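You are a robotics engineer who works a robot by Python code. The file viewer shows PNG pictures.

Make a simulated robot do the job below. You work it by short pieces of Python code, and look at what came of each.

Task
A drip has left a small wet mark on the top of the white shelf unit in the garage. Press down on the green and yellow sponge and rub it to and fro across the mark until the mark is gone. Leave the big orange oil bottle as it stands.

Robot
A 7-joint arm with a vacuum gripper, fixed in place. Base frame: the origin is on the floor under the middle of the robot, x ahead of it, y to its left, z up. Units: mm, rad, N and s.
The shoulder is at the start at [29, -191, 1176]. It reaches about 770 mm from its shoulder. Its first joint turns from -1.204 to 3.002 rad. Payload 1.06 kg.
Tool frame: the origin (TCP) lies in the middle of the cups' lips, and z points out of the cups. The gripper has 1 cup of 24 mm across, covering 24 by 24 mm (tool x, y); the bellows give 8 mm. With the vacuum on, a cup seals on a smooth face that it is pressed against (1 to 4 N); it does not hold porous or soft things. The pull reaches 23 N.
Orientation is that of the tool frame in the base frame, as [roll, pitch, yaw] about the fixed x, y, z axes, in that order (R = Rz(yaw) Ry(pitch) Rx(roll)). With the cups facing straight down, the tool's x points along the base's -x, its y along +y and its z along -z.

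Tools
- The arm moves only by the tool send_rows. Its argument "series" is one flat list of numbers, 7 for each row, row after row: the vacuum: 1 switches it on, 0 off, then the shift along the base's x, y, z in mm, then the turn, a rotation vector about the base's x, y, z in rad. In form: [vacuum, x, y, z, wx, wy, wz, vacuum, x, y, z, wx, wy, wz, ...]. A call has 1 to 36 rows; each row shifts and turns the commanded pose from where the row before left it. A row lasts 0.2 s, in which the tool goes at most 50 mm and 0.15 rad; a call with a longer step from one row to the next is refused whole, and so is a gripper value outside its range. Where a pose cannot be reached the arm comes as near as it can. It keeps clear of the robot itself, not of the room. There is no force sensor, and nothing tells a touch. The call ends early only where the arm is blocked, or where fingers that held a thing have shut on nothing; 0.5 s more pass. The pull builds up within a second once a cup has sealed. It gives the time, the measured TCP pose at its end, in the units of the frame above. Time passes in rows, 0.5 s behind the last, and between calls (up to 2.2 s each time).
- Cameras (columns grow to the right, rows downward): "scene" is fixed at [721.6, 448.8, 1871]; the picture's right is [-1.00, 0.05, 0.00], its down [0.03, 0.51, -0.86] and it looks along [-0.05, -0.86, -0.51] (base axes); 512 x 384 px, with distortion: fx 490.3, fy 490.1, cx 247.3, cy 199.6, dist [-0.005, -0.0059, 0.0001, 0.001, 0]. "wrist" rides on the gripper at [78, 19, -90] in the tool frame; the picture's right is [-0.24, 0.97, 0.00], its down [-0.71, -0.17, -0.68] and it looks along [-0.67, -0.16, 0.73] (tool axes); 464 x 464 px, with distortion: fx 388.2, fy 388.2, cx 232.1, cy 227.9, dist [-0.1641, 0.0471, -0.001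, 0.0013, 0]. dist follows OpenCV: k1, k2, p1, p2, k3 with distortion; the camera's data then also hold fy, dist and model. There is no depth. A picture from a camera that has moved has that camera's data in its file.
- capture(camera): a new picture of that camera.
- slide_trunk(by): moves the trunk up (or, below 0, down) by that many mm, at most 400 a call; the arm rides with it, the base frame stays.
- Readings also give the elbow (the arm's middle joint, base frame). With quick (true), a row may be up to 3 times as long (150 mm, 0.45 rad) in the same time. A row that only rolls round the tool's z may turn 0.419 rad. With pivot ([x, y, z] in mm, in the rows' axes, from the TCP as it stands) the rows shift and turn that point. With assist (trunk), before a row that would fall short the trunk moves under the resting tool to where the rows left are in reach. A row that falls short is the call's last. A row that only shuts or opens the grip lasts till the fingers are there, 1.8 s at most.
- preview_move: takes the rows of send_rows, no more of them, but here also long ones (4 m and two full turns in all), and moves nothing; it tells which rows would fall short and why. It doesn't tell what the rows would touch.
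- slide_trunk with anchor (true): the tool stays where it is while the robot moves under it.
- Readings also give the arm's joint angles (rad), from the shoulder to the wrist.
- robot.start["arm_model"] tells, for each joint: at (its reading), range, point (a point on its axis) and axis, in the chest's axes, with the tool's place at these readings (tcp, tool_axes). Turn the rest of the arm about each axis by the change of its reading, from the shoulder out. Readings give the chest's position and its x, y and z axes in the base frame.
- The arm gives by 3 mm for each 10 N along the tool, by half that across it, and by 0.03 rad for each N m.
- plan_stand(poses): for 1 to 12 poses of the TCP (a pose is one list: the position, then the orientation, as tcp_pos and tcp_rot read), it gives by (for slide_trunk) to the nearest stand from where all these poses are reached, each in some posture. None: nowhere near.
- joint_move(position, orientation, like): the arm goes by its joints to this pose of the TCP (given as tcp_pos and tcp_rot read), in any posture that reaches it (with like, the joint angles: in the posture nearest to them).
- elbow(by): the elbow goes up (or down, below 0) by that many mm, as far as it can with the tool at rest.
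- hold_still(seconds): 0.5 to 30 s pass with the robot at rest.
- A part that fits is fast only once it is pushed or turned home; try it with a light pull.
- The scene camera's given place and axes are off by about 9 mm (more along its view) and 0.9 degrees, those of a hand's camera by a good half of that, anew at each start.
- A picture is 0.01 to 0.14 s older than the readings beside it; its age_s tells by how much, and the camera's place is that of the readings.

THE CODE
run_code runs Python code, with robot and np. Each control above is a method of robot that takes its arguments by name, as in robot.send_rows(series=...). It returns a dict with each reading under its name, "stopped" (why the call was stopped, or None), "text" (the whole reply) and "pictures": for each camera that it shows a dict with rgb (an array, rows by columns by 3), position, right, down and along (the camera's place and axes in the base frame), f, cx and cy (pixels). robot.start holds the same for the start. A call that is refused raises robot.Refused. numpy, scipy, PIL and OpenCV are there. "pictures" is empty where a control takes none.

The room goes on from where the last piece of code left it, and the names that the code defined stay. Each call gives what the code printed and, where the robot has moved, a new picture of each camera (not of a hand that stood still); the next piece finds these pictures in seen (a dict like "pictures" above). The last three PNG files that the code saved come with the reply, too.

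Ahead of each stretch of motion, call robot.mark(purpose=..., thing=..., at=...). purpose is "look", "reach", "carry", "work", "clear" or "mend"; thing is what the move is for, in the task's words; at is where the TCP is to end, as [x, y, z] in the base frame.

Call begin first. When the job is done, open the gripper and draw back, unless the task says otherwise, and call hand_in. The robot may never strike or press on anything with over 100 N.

Request:
begin()

```text
The code runs in /workdir/runs/start0.
clock: 0.0
tcp_pos: [322.9, -232.5, 1388.0]
tcp_rot: [-3.141, 0.001, -3.141]
joint angles: [0.068, 2.545, 0.962, 1.463, 2.588, -2.011, 0.745]
elbow: [97.7, -339.2, 1428.3]
trunk travel left (down, up): [-460.0, 32.0]
chest position: [8.4, 0.6, 1181.2]
chest axes: [[0.9656, 0.0, -0.2601], [0.0, 1.0, 0.0], [0.2601, 0.0, 0.9656]]
at 0 s; pictures: scene, wrist
```

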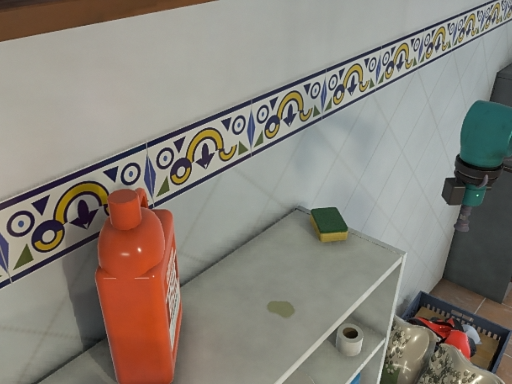

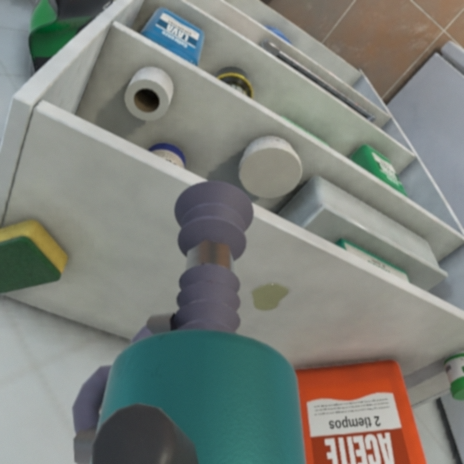

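```python
import cv2, json
from PIL import Image
s=robot.start
for k,v in s.items():
    if k!='pictures': print(k, v)
for c,p in s['pictures'].items():
    print(c,{k:v for k,v in p.items() if k!='rgb'})
    Image.fromarray(p['rgb']).resize((p['rgb'].shape[1]*3,p['rgb'].shape[0]*3),Image.BICUBIC).save(c+'0.png')
```

```text
stopped None
text clock: 0.0
tcp_pos: [322.9, -232.5, 1388.0]
tcp_rot: [-3.141, 0.001, -3.141]
joint angles: [0.068, 2.545, 0.962, 1.463, 2.588, -2.011, 0.745]
elbow: [97.7, -339.2, 1428.3]
trunk travel left (down, up): [-460.0, 32.0]
chest position: [8.4, 0.6, 1181.2]
chest axes: [[0.9656, 0.0, -0.2601], [0.0, 1.0, 0.0], [0.2601, 0.0, 0.9656]]
clock 0.0
tcp_pos [322.9, -232.5, 1388.0]
tcp_rot [-3.141, 0.001, -3.141]
joint angles [0.068, 2.545, 0.962, 1.463, 2.588, -2.011, 0.745]
elbow [97.7, -339.2, 1428.3]
trunk travel left (down, up) [-460.0, 32.0]
chest position [8.4, 0.6, 1181.2]
chest axes [[0.9656, 0.0, -0.2601], [0.0, 1.0, 0.0], [0.2601, 0.0, 0.9656]]
arm_model {'at': [0.06772, 2.54486, 0.96115, 1.46328, 2.5878, -2.00992, 0.74508], 'range': [[-1.15192, 2.96706], [-0.40143, 2.56563], [-2.56563, 2.56563], [0.03491, 2.51327], [-2.86234, 2.86234], [-2.00713, 2.00713], [-3.00197, 3.00197]], 'point': [[20.0, -124.4, 0.0], [20.0, -191.4, 0.0], [14.9, -242.3, 74.7], [18.7, -341.4, 263.2], [62.7, -304.8, 337.3], [202.1, -232.3, 458.4], [216.5, -232.3, 405.3]], 'axis': [[0.0, -1.0, 0.0], [-0.9977, 0.0, -0.0676], [-0.0559, -0.5619, 0.8253], [-0.8397, 0.4737, 0.2656], [0.531, 0.6139, 0.584], [0.6545, -0.735, 0.1775], [0.2613, -0.0005, -0.9652]], 'slides': [False, False, False, False, False, False, False], 'tcp': [249.9, -232.3, 281.8], 'tool_axes': [[-0.9652, -0.0001, -0.2613], [0.0, 1.0, -0.0005], [0.2613, -0.0005, -0.9652]]}
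scene {'position': array([ 721.6,  448.8, 1871. ]), 'right': array([-0.9986,  0.053 ,  0.    ]), 'down': array([ 0.0272,  0.513 , -0.858 ]), 'along': array([-0.0454, -0.8568, -0.5137]), 'f': 490.3, 'cx': 247.3, 'cy': 199.6, 'fy': 490.1, 'dist': array([-0.005 , -0.0059,  0.0001,  0.001 ,  0.    ]), 'model': 'radial', 'age_s': 0.122}
wrist {'position': array([ 245. , -213.6, 1476.9]), 'right': array([ 2.346e-01,  9.721e-01, -5.000e-04]), 'down': array([ 0.7069, -0.1702,  0.6865]), 'along': array([ 0.6673, -0.1615, -0.7271]), 'f': 388.2, 'cx': 232.1, 'cy': 227.9, 'fy': 388.2, 'dist': array([-0.1641,  0.0471, -0.001 ,  0.0013,  0.    ]), 'model': 'radial', 'age_s': 0.05}
at 0 s; pictures: scene0.png, wrist0.png
```

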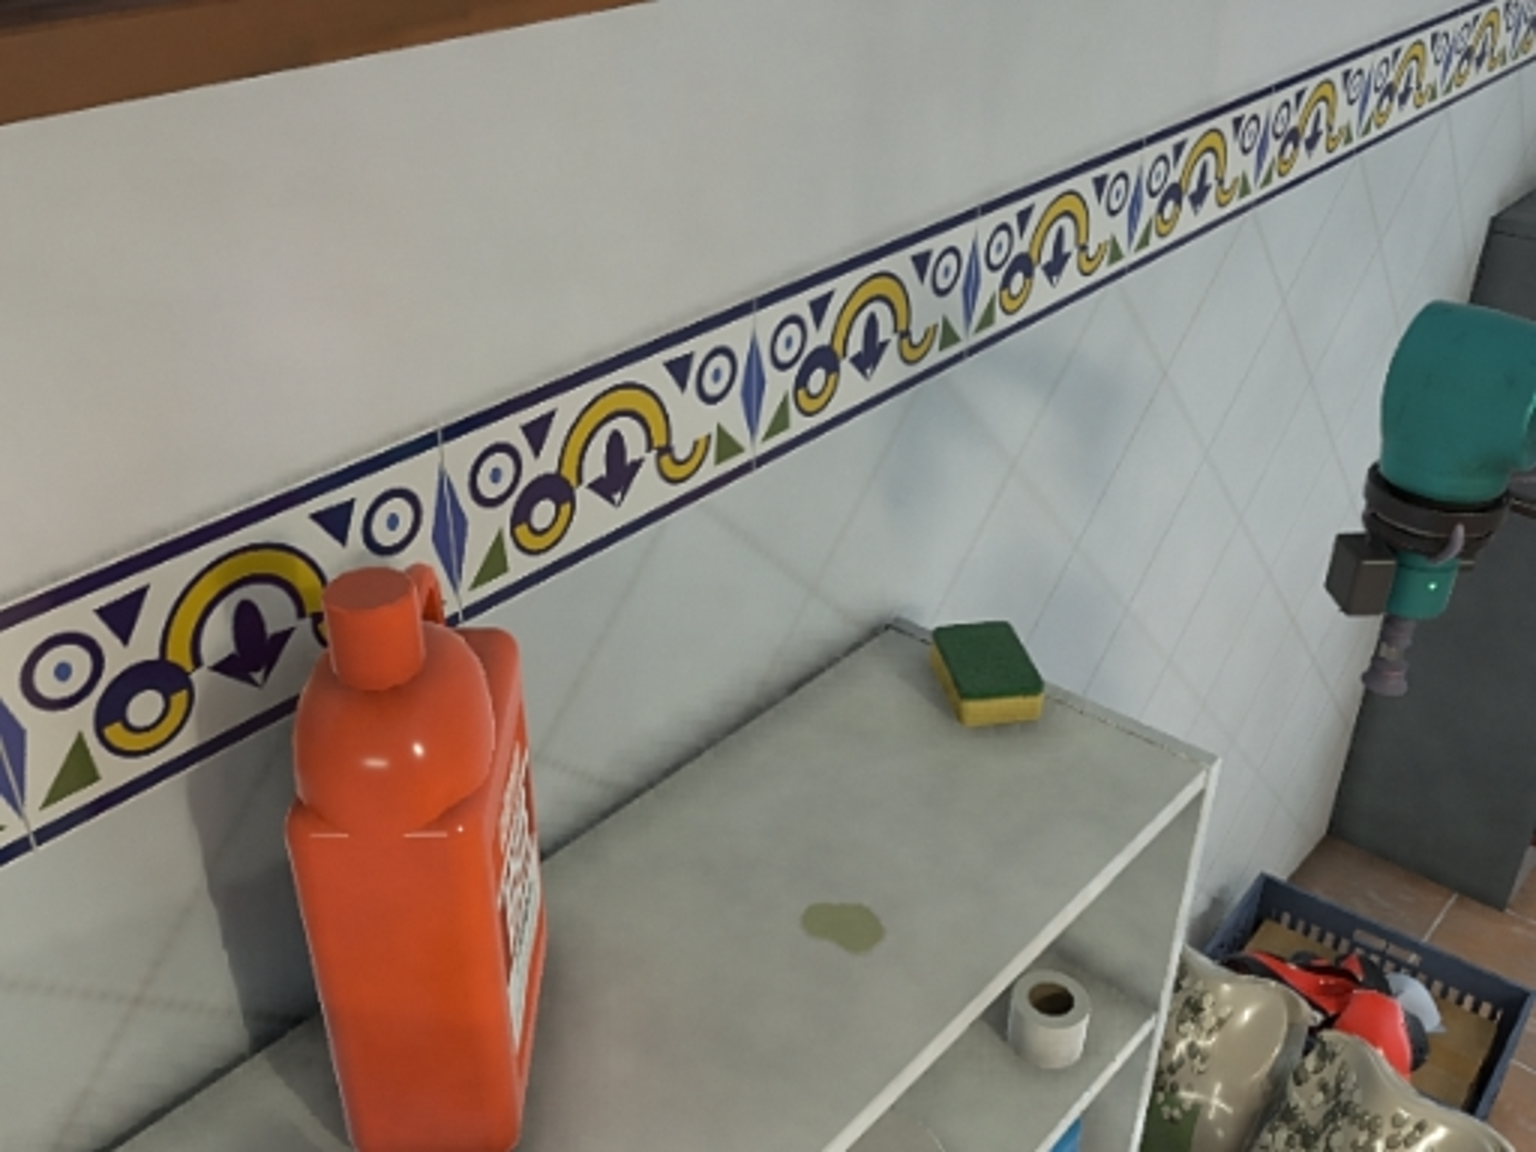

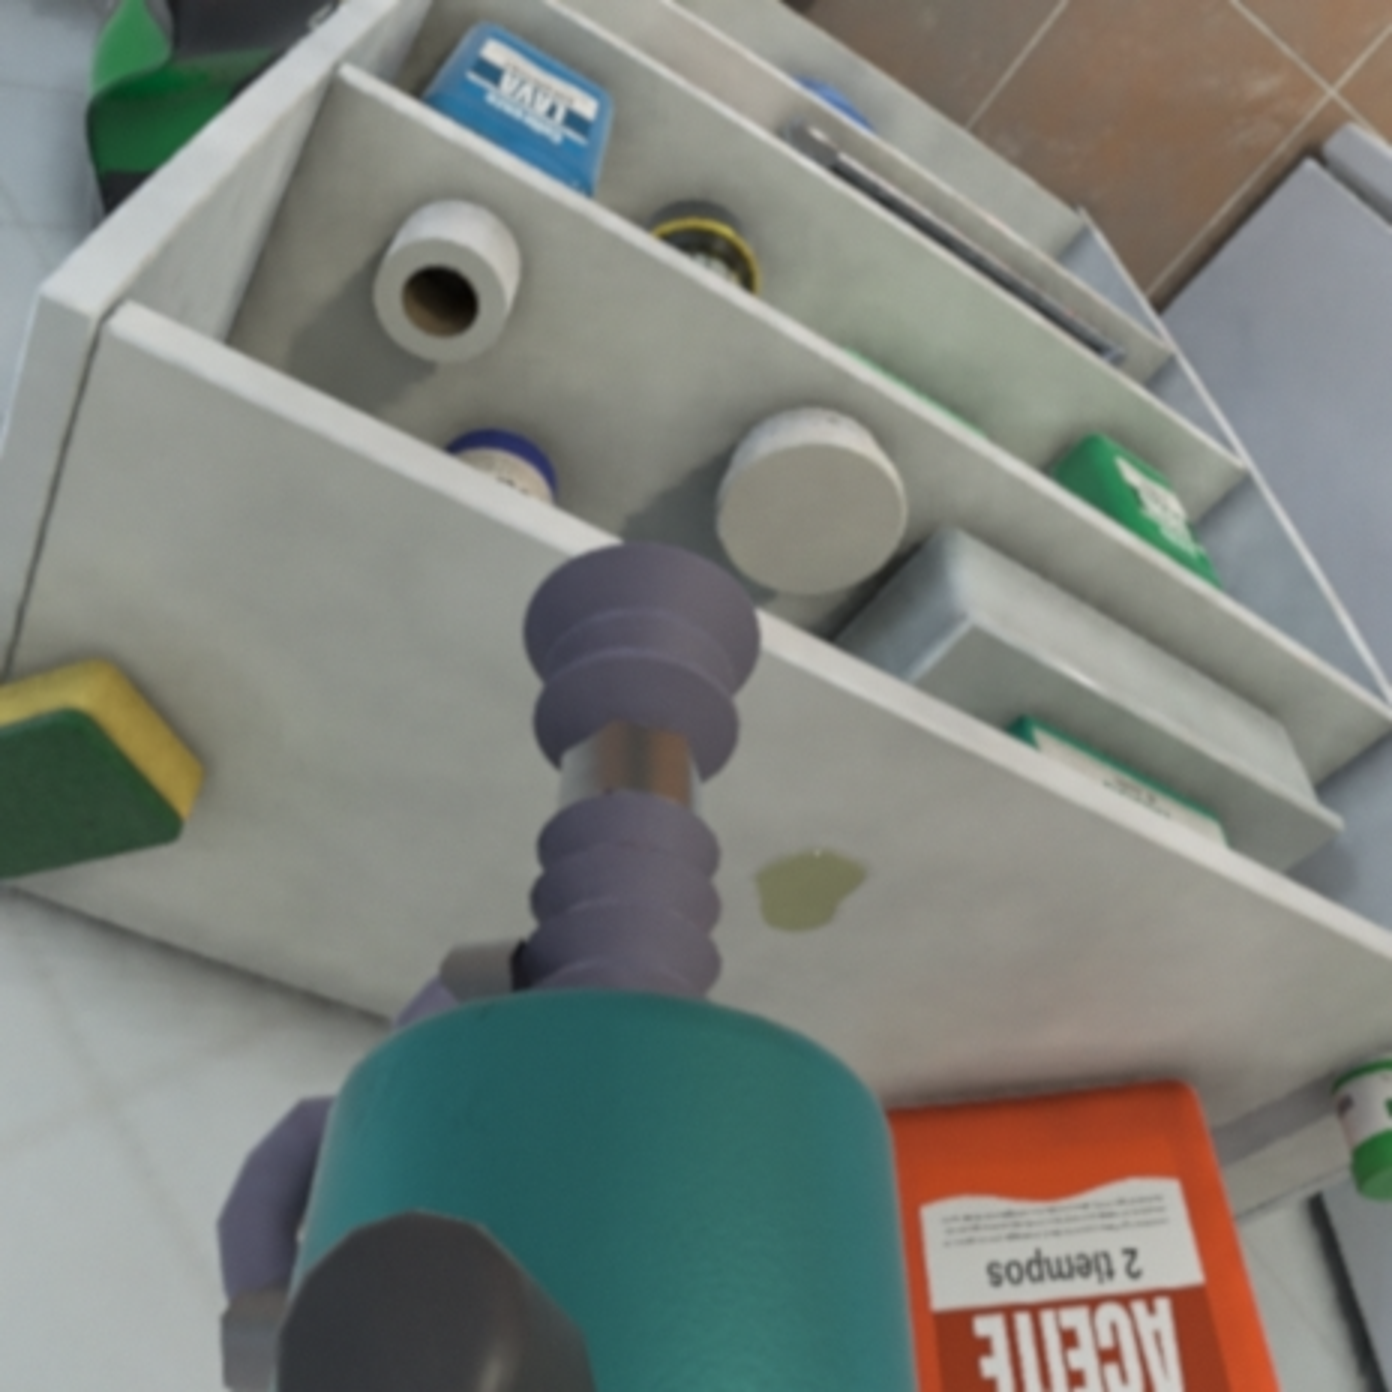

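```python
S0=s['pictures']['scene'];W0=s['pictures']['wrist']
def Kd(p): return np.array([[p['f'],0,p['cx']],[0,p['fy'],p['cy']],[0,0,1.]]),np.array(p['dist'],float)
def Rm(p): return np.stack([p['right'],p['down'],p['along']],1)
def ray(p,uv):
    K,d=Kd(p)
    n=cv2.undistortPointsIter(np.array([[uv]],float),K,d,None,None,(3,100,1e-9))[0,0]
    v=Rm(p)@np.array([n[0],n[1],1]);return np.array(p['position'],float),v/np.linalg.norm(v)
def proj(p,X):
    K,d=Kd(p);X=np.atleast_2d(np.array(X,float))
    c=np.linalg.solve(Rm(p),(X-p['position']).T).T
    return cv2.projectPoints(np.ascontiguousarray(c),np.zeros(3),np.zeros(3),K,d)[0][:,0]
def tri(*obs):
    A=np.zeros((3,3));b=np.zeros(3);rs=[ray(p,uv) for p,uv in obs]
    for o,v in rs:
        M=np.eye(3)-np.outer(v,v);A+=M;b+=M@o
    X=np.linalg.solve(A,b)
    return X.round(1),[round(float(np.linalg.norm(np.cross(X-o,v))),1) for o,v in rs]
def onz(p,uv,z):
    o,v=ray(p,uv);return o+v*(z-o[2])/v[2]
d3=lambda x,y:((x+.5)/3-.5,(y+.5)/3-.5)
for n,a,b in [('mark',(843,926),(808,888)),('corner',(1220,758),(42,290)),('sp top R',(1044,690),(80,708)),('sp top L',(960,700),(185,830)),('sp bot R',(1040,718),(105,660)),('sp bot L',(963,726),(203,772)),('roll',(1051,998),(440,302))]:
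    print(n,tri((S0,d3(*a)),(W0,d3(*b))))
print(proj(S0,s['tcp_pos'])*3+1,proj(W0,s['tcp_pos'])*3+1)
def crop(p,x0,y0,x1,y1,k,name):
    Image.fromarray(p['rgb'][y0:y1,x0:x1]).resize(((x1-x0)*k,(y1-y0)*k),Image.BICUBIC).save(name)
crop(S0,285,195,415,275,10,'a.png');crop(W0,0,200,100,310,10,'b.png');crop(S0,430,160,510,250,10,'c.png')
```

```text
mark (array([ 619.1, -258.6, 1197.8]), [0.4, 0.4])
corner (array([ 320.3, -406.4, 1207.4]), [2.6, 2.6])
sp top R (array([ 441. , -466.2, 1229. ]), [4.9, 4.9])
sp top L (array([ 506.1, -466.1, 1224.3]), [3.0, 3.0])
sp bot R (array([ 441.6, -466.6, 1204.1]), [3.6, 3.6])
sp bot L (array([ 502. , -464.4, 1200.7]), [3.3, 3.3])
roll (array([ 432.7, -375.9,  999.5]), [0.7, 0.7])
[[1369.63942591  693.3283678 ]] [[696.88270982 657.92465346]]
at 0 s; pictures: a.png, b.png, c.png
```

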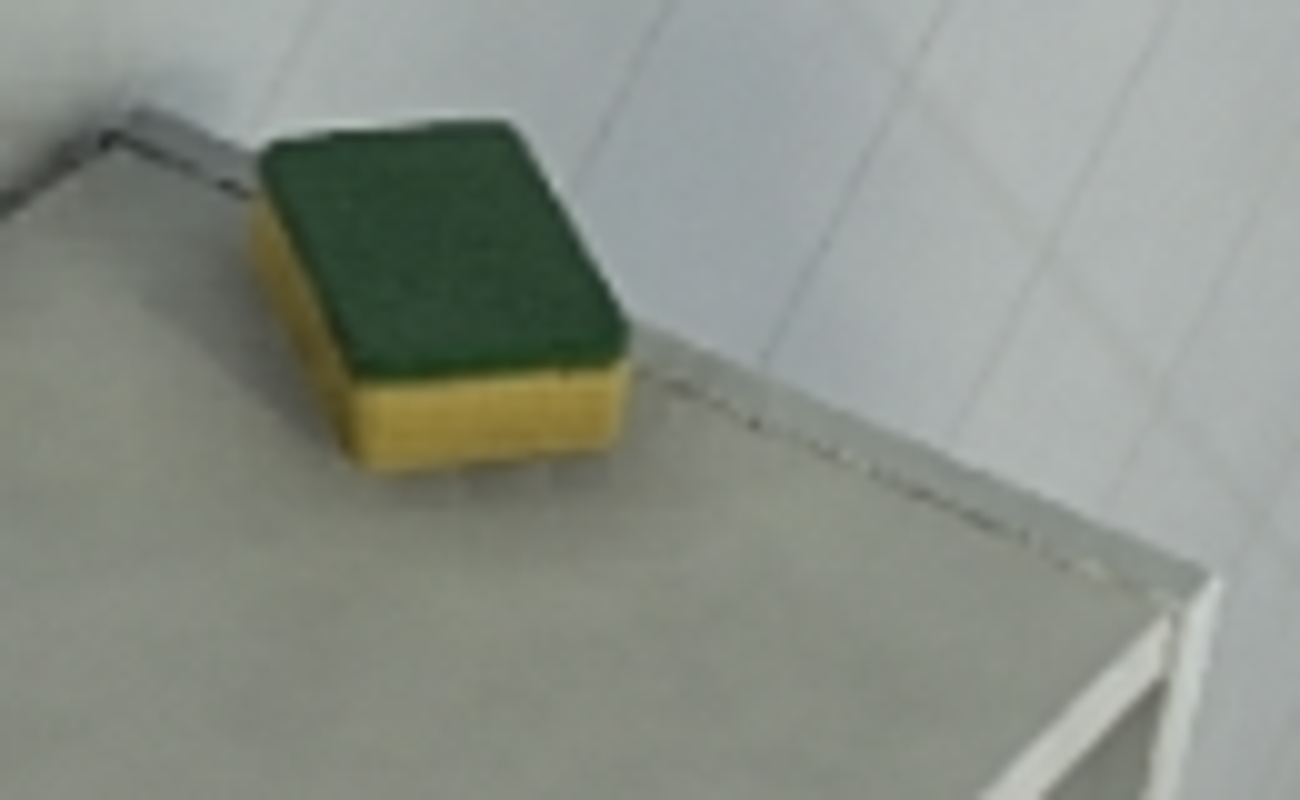

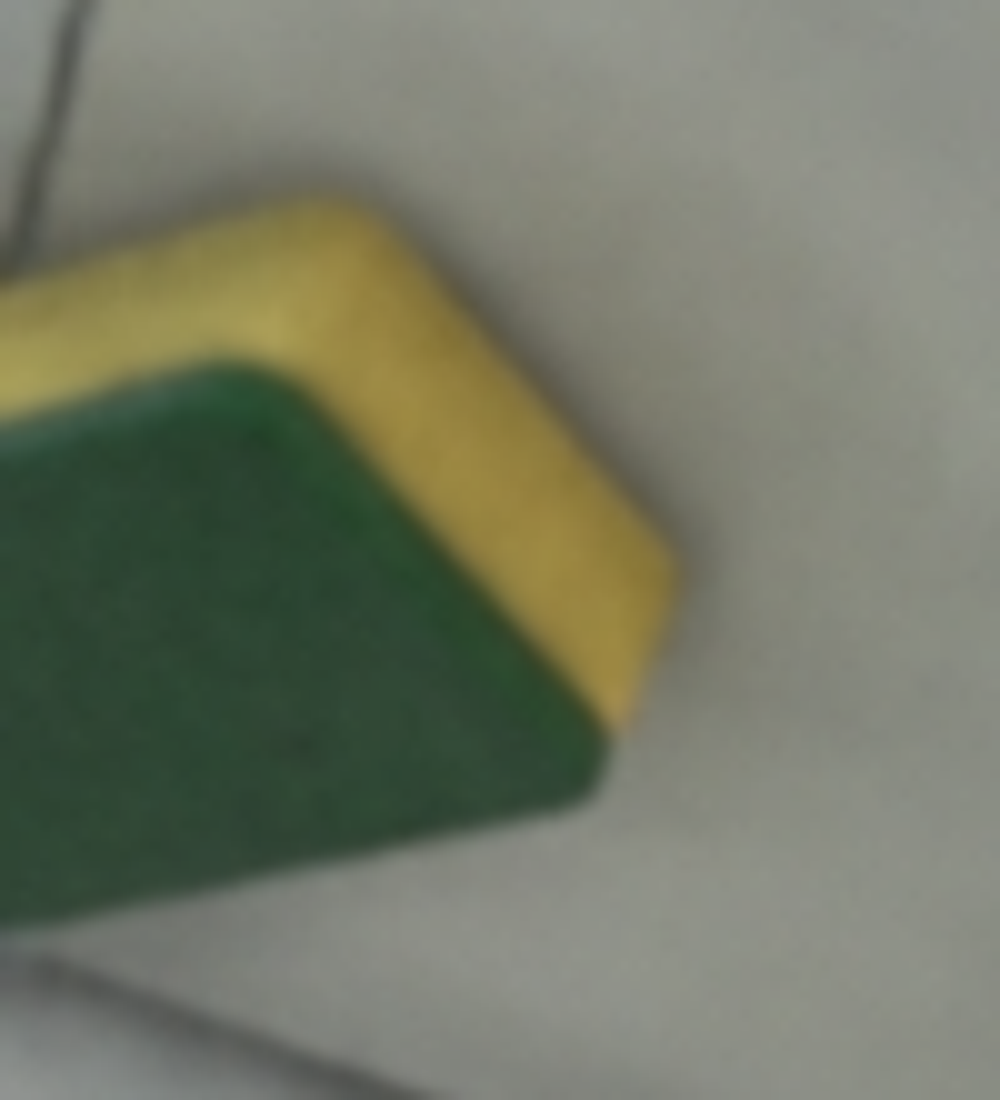

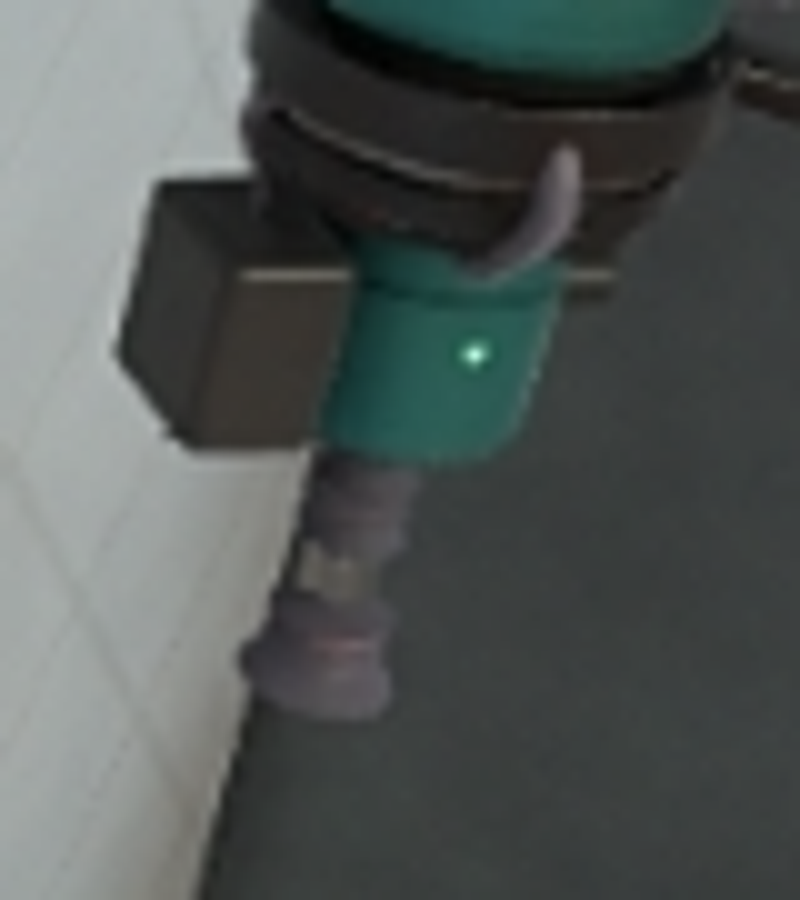

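```python
for n,uv,z in [('sp',(932,628),1229),('sp',(1008,621),1229),('sp',(1044,686),1229),('sp',(960,694),1229),('back corner',(890,624),1200),('back edge',(545,860),1200),('back edge',(120,1145),1200),('front',(1205,768),1200),('front',(830,1145),1200),('bottle',(520,1145),1200),('bottle',(355,1150),1200),('mark l',(800,920),1198),('mark r',(886,930),1198),('mark t',(840,902),1198),('mark b',(860,952),1198)]:
    print(n,onz(S0,d3(*uv),z).round())
for n,uv,z in [('bottle',(890,1110),1200),('bottle',(1190,1082),1200),('front',(110,320),1200),('front',(1390,985),1200),('back',(0,885),1200),('back',(390,1022),1200)]:
    print(n,onz(W0,d3(*uv),z).round())
p0=np.array(s['tcp_pos'])
pts=[p0,[480,-515,1290],[480,-515,1215],[619,-259,1215],[650,-200,1215],[580,-320,1215],[580,-320,1320]]
ser=[]
for a,b in zip(pts[:-1],pts[1:]): ser+=[0,*map(float,np.array(b)-a),0,0,0]
print(robot.preview_move(series=ser)['text'])
print(robot.plan_stand(poses=[[*map(float,p),-3.141,0,-3.141] for p in pts[1:]])['text'])
```

```text
sp [ 512. -569. 1229.]
sp [ 447. -576. 1229.]
sp [ 439. -480. 1229.]
sp [ 506. -473. 1229.]
back corner [ 538. -623. 1200.]
back edge [ 816. -331. 1200.]
back edge [1035. -106. 1200.]
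front [ 331. -408. 1200.]
front [ 646.  -86. 1200.]
bottle [ 815.  -95. 1200.]
bottle [ 905.  -96. 1200.]
mark l [ 646. -265. 1198.]
mark r [ 592. -253. 1198.]
mark t [ 619. -281. 1198.]
mark b [ 611. -234. 1198.]
bottle [ 819. -249. 1200.]
bottle [ 835.  -93. 1200.]
front [ 334. -395. 1200.]
front [ 767.   -2. 1200.]
back [ 544. -590. 1200.]
back [ 676. -466. 1200.]
would fall short: row 1, 2, 3, 4, 5, 6 (row 1: joint 2, 6 at its end (1 is at the shoulder); short by 56.0 mm and 0.0 rad; no clear posture reaches the last pose from here; with assist the robot looks for a place from which the rows are in reach)
by: None
at 0 s; pictures: scene, wrist
```

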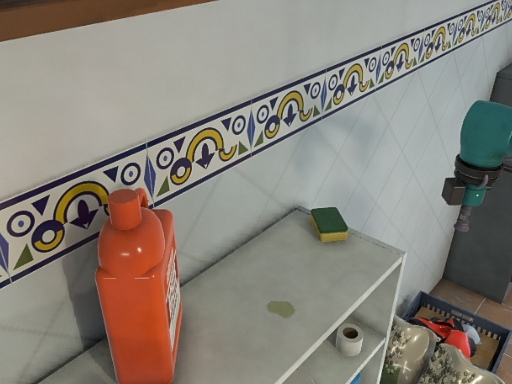

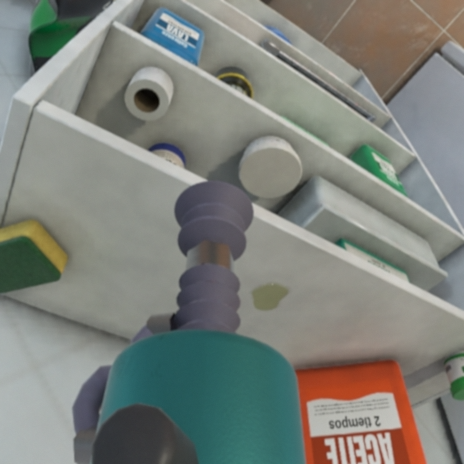

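```python
from scipy.spatial.transform import Rotation as Rot
from scipy.optimize import least_squares
am=s['arm_model'];q0=np.array(am['at']);rng=np.array(am['range']);PT=np.array(am['point']);AX=np.array(am['axis']);AX/=np.linalg.norm(AX,axis=1)[:,None]
CP=np.array(s['chest position']);CA=np.array(s['chest axes']).T
def fk(q,cp=None,ca=None,full=False):
    cp=CP if cp is None else cp;ca=CA if ca is None else ca
    R=np.eye(3);t=np.zeros(3);js=[]
    for i in range(7):
        js.append(cp+ca@(R@PT[i]+t))
        Ri=Rot.from_rotvec(AX[i]*(q[i]-q0[i])).as_matrix()
        t=t+R@(PT[i]-Ri@PT[i]);R=R@Ri
    p=cp+ca@(R@np.array(am['tcp'])+t);Rt=ca@R@np.array(am['tool_axes']).T
    return (p,Rt,np.array(js)) if full else (p,Rt)
print(fk(q0,full=True))
for p in pts[1:]:
    print(p,robot.plan_stand(poses=[[*map(float,p),-3.141,0,-3.141]])['text'])
    print('   ',robot.preview_move(series=[0,*map(float,np.array(p)-p0),0,0,0])['text'])
```

```text
(array([ 322.99962, -231.7    , 1388.30709]), array([[-9.9996125e-01, -1.3005000e-04,  1.2627600e-03],
       [-1.0000000e-04,  1.0000000e+00, -5.0000000e-04],
       [-1.2627600e-03, -4.8280000e-04, -9.9996125e-01]]), array([[  27.712  , -123.8    , 1175.998  ],
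       [  27.712  , -190.8    , 1175.998  ],
       [  42.21691, -241.7    , 1249.45483],
       [  94.91504, -340.8    , 1430.48205],
       [ 156.67485, -304.2    , 1490.58861],
       [ 322.7776 , -231.7    , 1571.26483],
       [ 322.87093, -231.7    , 1516.24603]]))
[480, -515, 1290] by: None
    would fall short: row 1 (row 1: joint 2, 6 at its end (1 is at the shoulder); short by 56.0 mm and 0.0 rad; no clear posture reaches the last pose from here; it does with the tool turned by [-0.367, -0.367, 0.0] rad about the base axes; with assist the robot looks for a place from which the rows are in reach)
[480, -515, 1215] by: None
    would fall short: row 1 (row 1: the arm is stretched; short by 8.0 mm and 0.0 rad; no clear posture reaches the last pose from here; it does with the tool turned by [-0.192, -0.192, 0.0] rad about the base axes; with assist the robot looks for a place from which the rows are in reach)
[619, -259, 1215] by: None
    would fall short: row 1 (row 1: joint 2, 6 at its end (1 is at the shoulder); short by 160.0 mm and 0.0 rad; no clear posture reaches the last pose from here; it does with the tool turned by [0.0, -0.524, 0.0] rad about the base axes; with assist the robot looks for a place from which the rows are in reach)
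[650, -200, 1215] by: None
    would fall short: row 1 (row 1: joint 2, 6 at its end (1 is at the shoulder); short by 231.0 mm and 0.0 rad; no clear posture reaches the last pose from here; with assist the robot looks for a place from which the rows are in reach)
[580, -320, 1215] by: None
    would fall short: row 1 (row 1: joint 2, 6 at its end (1 is at the shoulder); short by 65.0 mm and 0.0 rad; no clear posture reaches the last pose from here; it does with the tool turned by [0.0, -0.524, 0.0] rad about the base axes; with assist the robot looks for a place from which the rows are in reach)
[580, -320, 1320] by: None
    would fall short: row 1 (row 1: joint 2, 6 at its end (1 is at the shoulder); short by 199.0 mm and 0.0 rad; no clear posture reaches the last pose from here; with assist the robot looks for a place from which the rows are in reach)
at 0 s; pictures: scene, wrist
```

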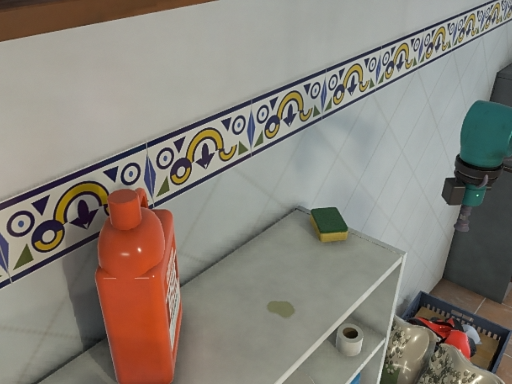

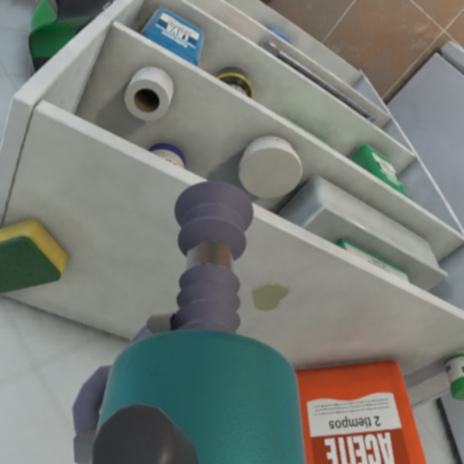

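```python
Rdown=np.diag([-1.,1,-1])
def Rtool(tilt,az,yaw=0):
    # tool z leans toward azimuth az
    ax=np.array([np.sin(az),-np.cos(az),0])
    return Rot.from_rotvec(ax*tilt).as_matrix()@Rot.from_euler('z',yaw).as_matrix()@Rdown
def eul(R): return [float(x) for x in Rot.from_matrix(R).as_euler('xyz')]
for p,az in [([480,-520,1280],-0.63),([480,-520,1215],-0.63),([630,-259,1220],-0.11),([630,-320,1220],-0.2),([640,-200,1220],0)]:
    print(p,[(t,robot.plan_stand(poses=[[*map(float,p),*eul(Rtool(t,az))]])['text']) for t in (0.1,0.2,0.25,0.3,0.35,0.4,0.45,0.5,0.6)])
def ik(p,R,qi,w=1e-2,m=0.03):
    lo=rng[:,0]+m;hi=rng[:,1]-m
    qi=np.clip(qi,lo+1e-4,hi-1e-4)
    def f(q):
        a,b=fk(q);return np.r_[a-p,300*Rot.from_matrix(b@R.T).as_rotvec(),w*(q-qi)]
    r=least_squares(f,qi,bounds=(lo,hi));return r.x,np.linalg.norm(r.fun[:6])
for t in (0.3,0.4,0.45,0.5,0.6):
    q=q0
    for p in ([480,-520,1280],[480,-520,1220],[630,-320,1220],[630,-259,1220],[640,-200,1220]):
        q,e=ik(np.array(p,float),Rtool(t,-0.25),q,w=1)
        print(t,p,q.round(2),round(e,1),fk(q,full=True)[2][3].round())
```

```text
[480, -520, 1280] [(0.1, 'by: None'), (0.2, 'by: None'), (0.25, 'by: None'), (0.3, 'by: None'), (0.35, 'by: None'), (0.4, 'by: 0.0'), (0.45, 'by: 0.0'), (0.5, 'by: 0.0'), (0.6, 'by: 0.0')]
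[480, -520, 1215] [(0.1, 'by: None'), (0.2, 'by: None'), (0.25, 'by: 0.0'), (0.3, 'by: 0.0'), (0.35, 'by: 0.0'), (0.4, 'by: 0.0'), (0.45, 'by: 0.0'), (0.5, 'by: 0.0'), (0.6, 'by: 0.0')]
[630, -259, 1220] [(0.1, 'by: None'), (0.2, 'by: None'), (0.25, 'by: None'), (0.3, 'by: None'), (0.35, 'by: None'), (0.4, 'by: None'), (0.45, 'by: None'), (0.5, 'by: 0.0'), (0.6, 'by: 0.0')]
[630, -320, 1220] [(0.1, 'by: None'), (0.2, 'by: None'), (0.25, 'by: None'), (0.3, 'by: None'), (0.35, 'by: None'), (0.4, 'by: None'), (0.45, 'by: None'), (0.5, 'by: None'), (0.6, 'by: 0.0')]
[640, -200, 1220] [(0.1, 'by: None'), (0.2, 'by: None'), (0.25, 'by: None'), (0.3, 'by: None'), (0.35, 'by: None'), (0.4, 'by: None'), (0.45, 'by: None'), (0.5, 'by: 0.0'), (0.6, 'by: 0.0')]
0.3 [480, -520, 1280] [-0.4   2.37  0.76  0.8   2.05 -1.62 -0.15] 0.0 [ 186. -386. 1344.]
0.3 [480, -520, 1220] [-0.34  2.22  0.68  1.12  1.98 -1.47 -0.01] 0.0 [ 158. -420. 1324.]
0.3 [630, -320, 1220] [-0.93  2.54  1.56  1.01  1.53 -1.62  0.39] 31.7 [ 273. -339. 1274.]
0.3 [630, -259, 1220] [-0.93  2.54  1.56  1.19  1.54 -1.61  0.57] 41.5 [ 273. -339. 1274.]
0.3 [640, -200, 1220] [-0.93  2.54  1.56  1.34  1.54 -1.56  0.72] 66.3 [ 274. -339. 1272.]
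0.4 [480, -520, 1280] [-0.28  2.28  0.7   1.02  2.   -1.49 -0.05] 0.0 [ 156. -408. 1344.]
0.4 [480, -520, 1220] [-0.25  2.15  0.64  1.27  1.91 -1.37  0.06] 0.0 [ 136. -435. 1320.]
0.4 [630, -320, 1220] [-0.93  2.54  1.54  1.03  1.49 -1.55  0.41] 17.0 [ 273. -339. 1274.]
0.4 [630, -259, 1220] [-0.93  2.54  1.55  1.22  1.48 -1.55  0.59] 28.0 [ 273. -339. 1274.]
0.4 [640, -200, 1220] [-0.93  2.54  1.55  1.37  1.47 -1.51  0.74] 54.1 [ 274. -339. 1272.]
0.45 [480, -520, 1280] [-0.24  2.24  0.69  1.11  1.96 -1.44 -0.01] 0.0 [ 143. -417. 1342.]
0.45 [480, -520, 1220] [-0.21  2.11  0.62  1.34  1.87 -1.32  0.1 ] 0.0 [ 126. -441. 1315.]
0.45 [630, -320, 1220] [-0.93  2.54  1.53  1.04  1.46 -1.52  0.42] 9.7 [ 273. -339. 1273.]
0.45 [630, -259, 1220] [-0.93  2.54  1.54  1.23  1.45 -1.52  0.61] 21.3 [ 273. -339. 1273.]
0.45 [640, -200, 1220] [-0.93  2.54  1.54  1.38  1.43 -1.49  0.76] 48.2 [ 274. -339. 1271.]
0.5 [480, -520, 1280] [-0.19  2.2   0.67  1.19  1.92 -1.39  0.03] 0.0 [ 132. -425. 1338.]
0.5 [480, -520, 1220] [-0.17  2.07  0.6   1.4   1.82 -1.28  0.13] 0.0 [ 116. -448. 1310.]
0.5 [630, -320, 1220] [-0.92  2.54  1.52  1.05  1.44 -1.48  0.43] 2.5 [ 273. -339. 1274.]
0.5 [630, -259, 1220] [-0.93  2.54  1.53  1.24  1.42 -1.49  0.62] 14.7 [ 274. -339. 1273.]
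0.5 [640, -200, 1220] [-0.94  2.54  1.53  1.4   1.39 -1.46  0.78] 42.3 [ 274. -339. 1271.]
0.6 [480, -520, 1280] [-0.12  2.12  0.65  1.33  1.82 -1.3   0.11] 0.0 [ 113. -440. 1326.]
0.6 [480, -520, 1220] [-0.11  1.99  0.58  1.52  1.7  -1.21  0.2 ] 0.0 [ 100. -460. 1295.]
0.6 [630, -320, 1220] [-0.66  2.54  1.    1.19  1.7  -1.16  0.52] 0.0 [ 246. -343. 1320.]
0.6 [630, -259, 1220] [-0.93  2.54  1.51  1.27  1.35 -1.43  0.66] 1.9 [ 274. -339. 1272.]
0.6 [640, -200, 1220] [-0.94  2.54  1.51  1.43  1.31 -1.42  0.82] 31.0 [ 275. -339. 1269.]
at 0 s; pictures: scene, wrist
```

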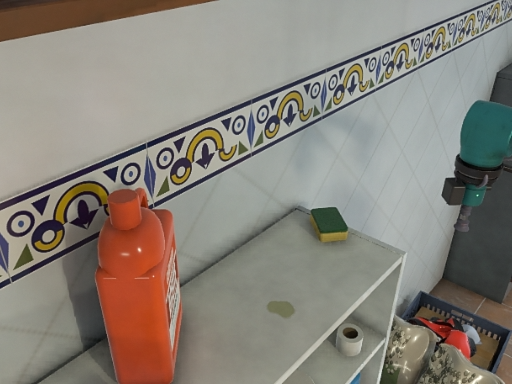

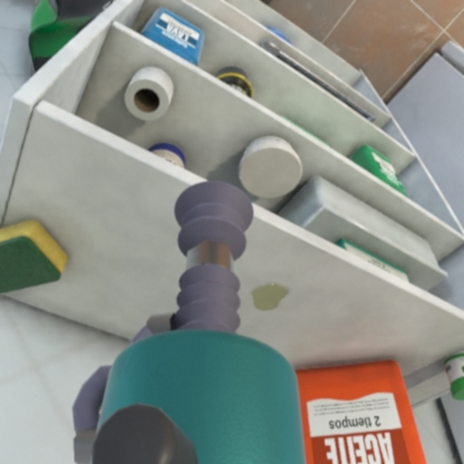

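```python
R0=Rot.from_euler('xyz',s['tcp_rot']).as_matrix()
def prev(pts,R,pstart=p0,Rstart=R0):
    ser=[];a=np.array(pstart,float);w=Rot.from_matrix(R@Rstart.T).as_rotvec()
    for b in pts:
        ser+=[0,*map(float,np.array(b)-a),*map(float,w)];a=np.array(b,float);w=np.zeros(3)
    return robot.preview_move(series=ser)['text']
path=[[482,-522,1275],[482,-522,1220],[626,-310,1220],[626,-260,1220],[626,-215,1220],[626,-310,1220],[626,-215,1220],[600,-370,1220],[580,-370,1290]]
for t in (0.5,0.55,0.6,0.65):
  for az in (0,0.15,0.3):
    q=q0;es=[]
    for p in path:
        q,e=ik(np.array(p,float),Rtool(t,az),q,w=1,m=0.02);es.append(round(float(e),1))
    print(t,az,es,prev(path,Rtool(t,az))[:170])
for t in np.arange(0.45,0.51,0.01): print(round(t,2),robot.plan_stand(poses=[[630,-259,1220,*eul(Rtool(t,-0.11))]])['text'])
```

```text
0.5 0 [0.0, 0.0, 0.0, 2.0, 14.6, 0.0, 14.6, 0.0, 0.0] would fall short: row 4, 5, 6, 7 (row 4: joint 2 at its end (1 is at the shoulder); short by 11.0 mm and 0.0 rad; another posture of the arm reaches the last pose; with a
0.5 0.15 [0.0, 0.0, 0.0, 0.2, 11.1, 0.0, 11.1, 0.0, 0.0] would fall short: row 5, 7 (row 5: joint 2 at its end (1 is at the shoulder); short by 45.0 mm and 0.0 rad; another posture of the arm reaches the last pose; with assist 
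0.5 0.3 [0.0, 0.0, 0.0, 0.3, 9.7, 0.0, 9.7, 0.0, 0.0] would fall short: row 4, 5, 7 (row 4: joint 2 at its end (1 is at the shoulder); short by 5.0 mm and 0.0 rad; another posture of the arm reaches the last pose; with assis
0.55 0 [0.0, 0.0, 0.0, 0.0, 7.5, 0.0, 7.5, 0.0, 0.0] would fall short: row 5, 7 (row 5: joint 2 at its end (1 is at the shoulder); short by 27.0 mm and 0.0 rad; another posture of the arm reaches the last pose; with assist 
0.55 0.15 [0.0, 0.0, 0.0, 0.0, 3.6, 0.0, 3.6, 0.0, 0.0] would fall short: row 5 (row 5: joint 2 at its end (1 is at the shoulder); short by 17.0 mm and 0.0 rad; another posture of the arm reaches the last pose; with assist the
0.55 0.3 [0.0, 0.0, 0.0, 0.0, 1.9, 0.0, 1.9, 0.0, 0.0] would fall short: row 5 (row 5: joint 2 at its end (1 is at the shoulder); short by 13.0 mm and 0.0 rad; another posture of the arm reaches the last pose; with assist the
0.6 0 [0.0, 0.0, 0.0, 0.0, 0.5, 0.0, 0.5, 0.0, 0.0] would fall short: row 5 (row 5: joint 2 at its end (1 is at the shoulder); short by 5.0 mm and 0.0 rad; another posture of the arm reaches the last pose; with assist the 
0.6 0.15 [0.0, 0.0, 0.0, 0.0, 0.0, 0.0, 0.0, 0.0, 0.0] every row is in reach
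0.6 0.3 [0.0, 0.0, 0.0, 0.0, 0.0, 0.0, 0.0, 0.0, 0.0] every row is in reach
0.65 0 [0.0, 0.0, 0.0, 0.0, 0.0, 0.0, 0.0, 0.0, 0.0] every row is in reach
0.65 0.15 [0.0, 0.0, 0.0, 0.0, 0.0, 0.0, 0.0, 0.0, 0.0] every row is in reach
0.65 0.3 [0.0, 0.0, 0.0, 0.0, 0.0, 0.0, 0.0, 0.0, 0.0] every row is in reach
0.45 by: None
0.46 by: 0.0
0.47 by: 0.0
0.48 by: 0.0
0.49 by: 0.0
0.5 by: 0.0
at 0 s; pictures: scene, wrist
```

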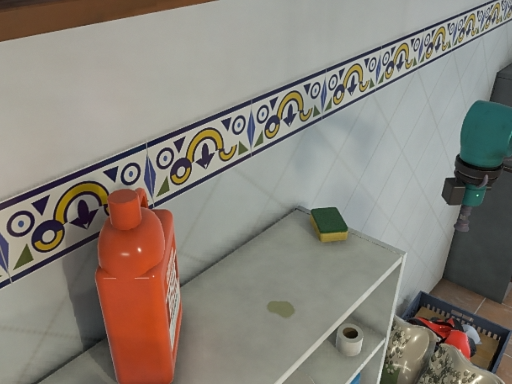

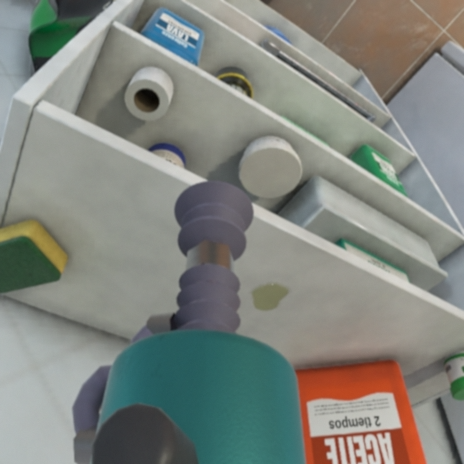

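```python
RW=Rtool(0.6,0.2)
cmd=p0.copy();cmdR=R0.copy();log=[]
def seg(a,b,n,w=np.zeros(3),ease=True):
    u=np.linspace(0,1,n+1)
    if ease: u=0.6*(u*u*(3-2*u))+0.4*u
    rows=[]
    for d in np.diff(u): rows.append([0,*map(float,(np.array(b,float)-a)*d),*map(float,w*d)])
    return rows
def send(rows,**k):
    global cmd,cmdR
    r=robot.send_rows(series=[x for row in rows for x in row],**k)
    for row in rows:
        cmd=cmd+row[1:4];cmdR=Rot.from_rotvec(row[4:]).as_matrix()@cmdR
    log.append(r);print(r['text']);print('cmd',cmd.round(1),'diff',(np.array(r['tcp_pos'])-cmd).round(1),'rot',Rot.from_matrix(Rot.from_euler('xyz',r['tcp_rot']).as_matrix()@cmdR.T).as_rotvec().round(3))
    return r
tgt=[484,-521,1270]
rows=seg(cmd,tgt,11,Rot.from_matrix(RW@R0.T).as_rotvec())
t=robot.preview_move(series=[x for row in rows for x in row])['text'];print(t)
if 'every row' in t:
    robot.mark(purpose='reach',thing='green and yellow sponge',at=[484,-521,1225])
    r=send(rows)
```

```text
every row is in reach
clock: 2.7
tcp_pos: [484.0, -521.9, 1270.7]
tcp_rot: [3.006, 0.583, 3.099]
joint angles: [-0.284, 2.11, 0.848, 1.077, 2.044, -1.393, -0.052]
elbow: [136.5, -437.7, 1313.6]
joints allow a turn about the tool's z of: [3.316, -2.967]
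trunk travel left (down, up): [-460.0, 32.0]
chest position: [8.4, 0.7, 1181.3]
chest axes: [[0.9656, 0.0, -0.26], [0.0, 1.0, -0.0001], [0.26, 0.0001, 0.9656]]
cmd [ 484. -521. 1270.] diff [ 0.  -0.9  0.7] rot [ 0.001  0.003 -0.001]
at 3 s; pictures: scene, wrist
```

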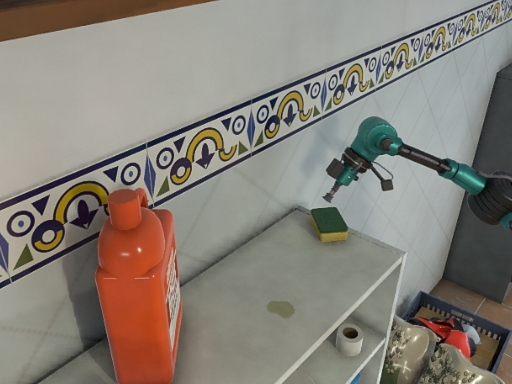

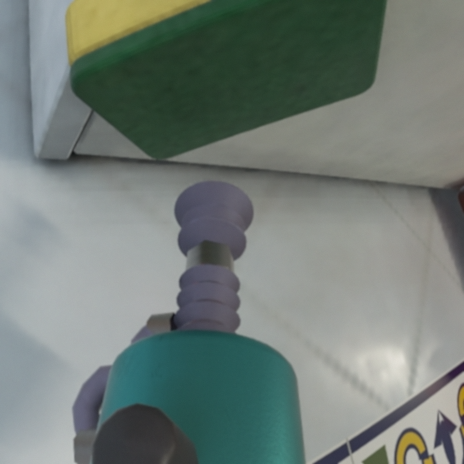

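```python
S1=seen['scene'];W1=seen['wrist'];r1=r
print({k:v for k,v in W1.items() if k!='rgb'})
crop(S1,285,140,415,270,10,'a.png');crop(W1,0,0,464,300,3,'b.png');crop(W0,160,165,300,320,8,'c.png')
print(proj(S1,r1['tcp_pos']),proj(S1,W1['position']))
```

```text
{'position': array([ 368.8, -512.3, 1303.7]), 'right': array([0.1646, 0.9565, 0.2411]), 'down': array([ 0.2173, -0.2736,  0.937 ]), 'along': array([ 0.9621, -0.1018, -0.2529]), 'f': 388.2, 'cx': 232.1, 'cy': 227.9, 'fy': 388.2, 'dist': array([-0.1641,  0.0471, -0.001 ,  0.0013,  0.    ]), 'model': 'radial', 'age_s': 0.05}
[[326.53163226 204.13399282]] [[378.04988034 192.71909679]]
at 3 s; pictures: a.png, b.png, c.png
```

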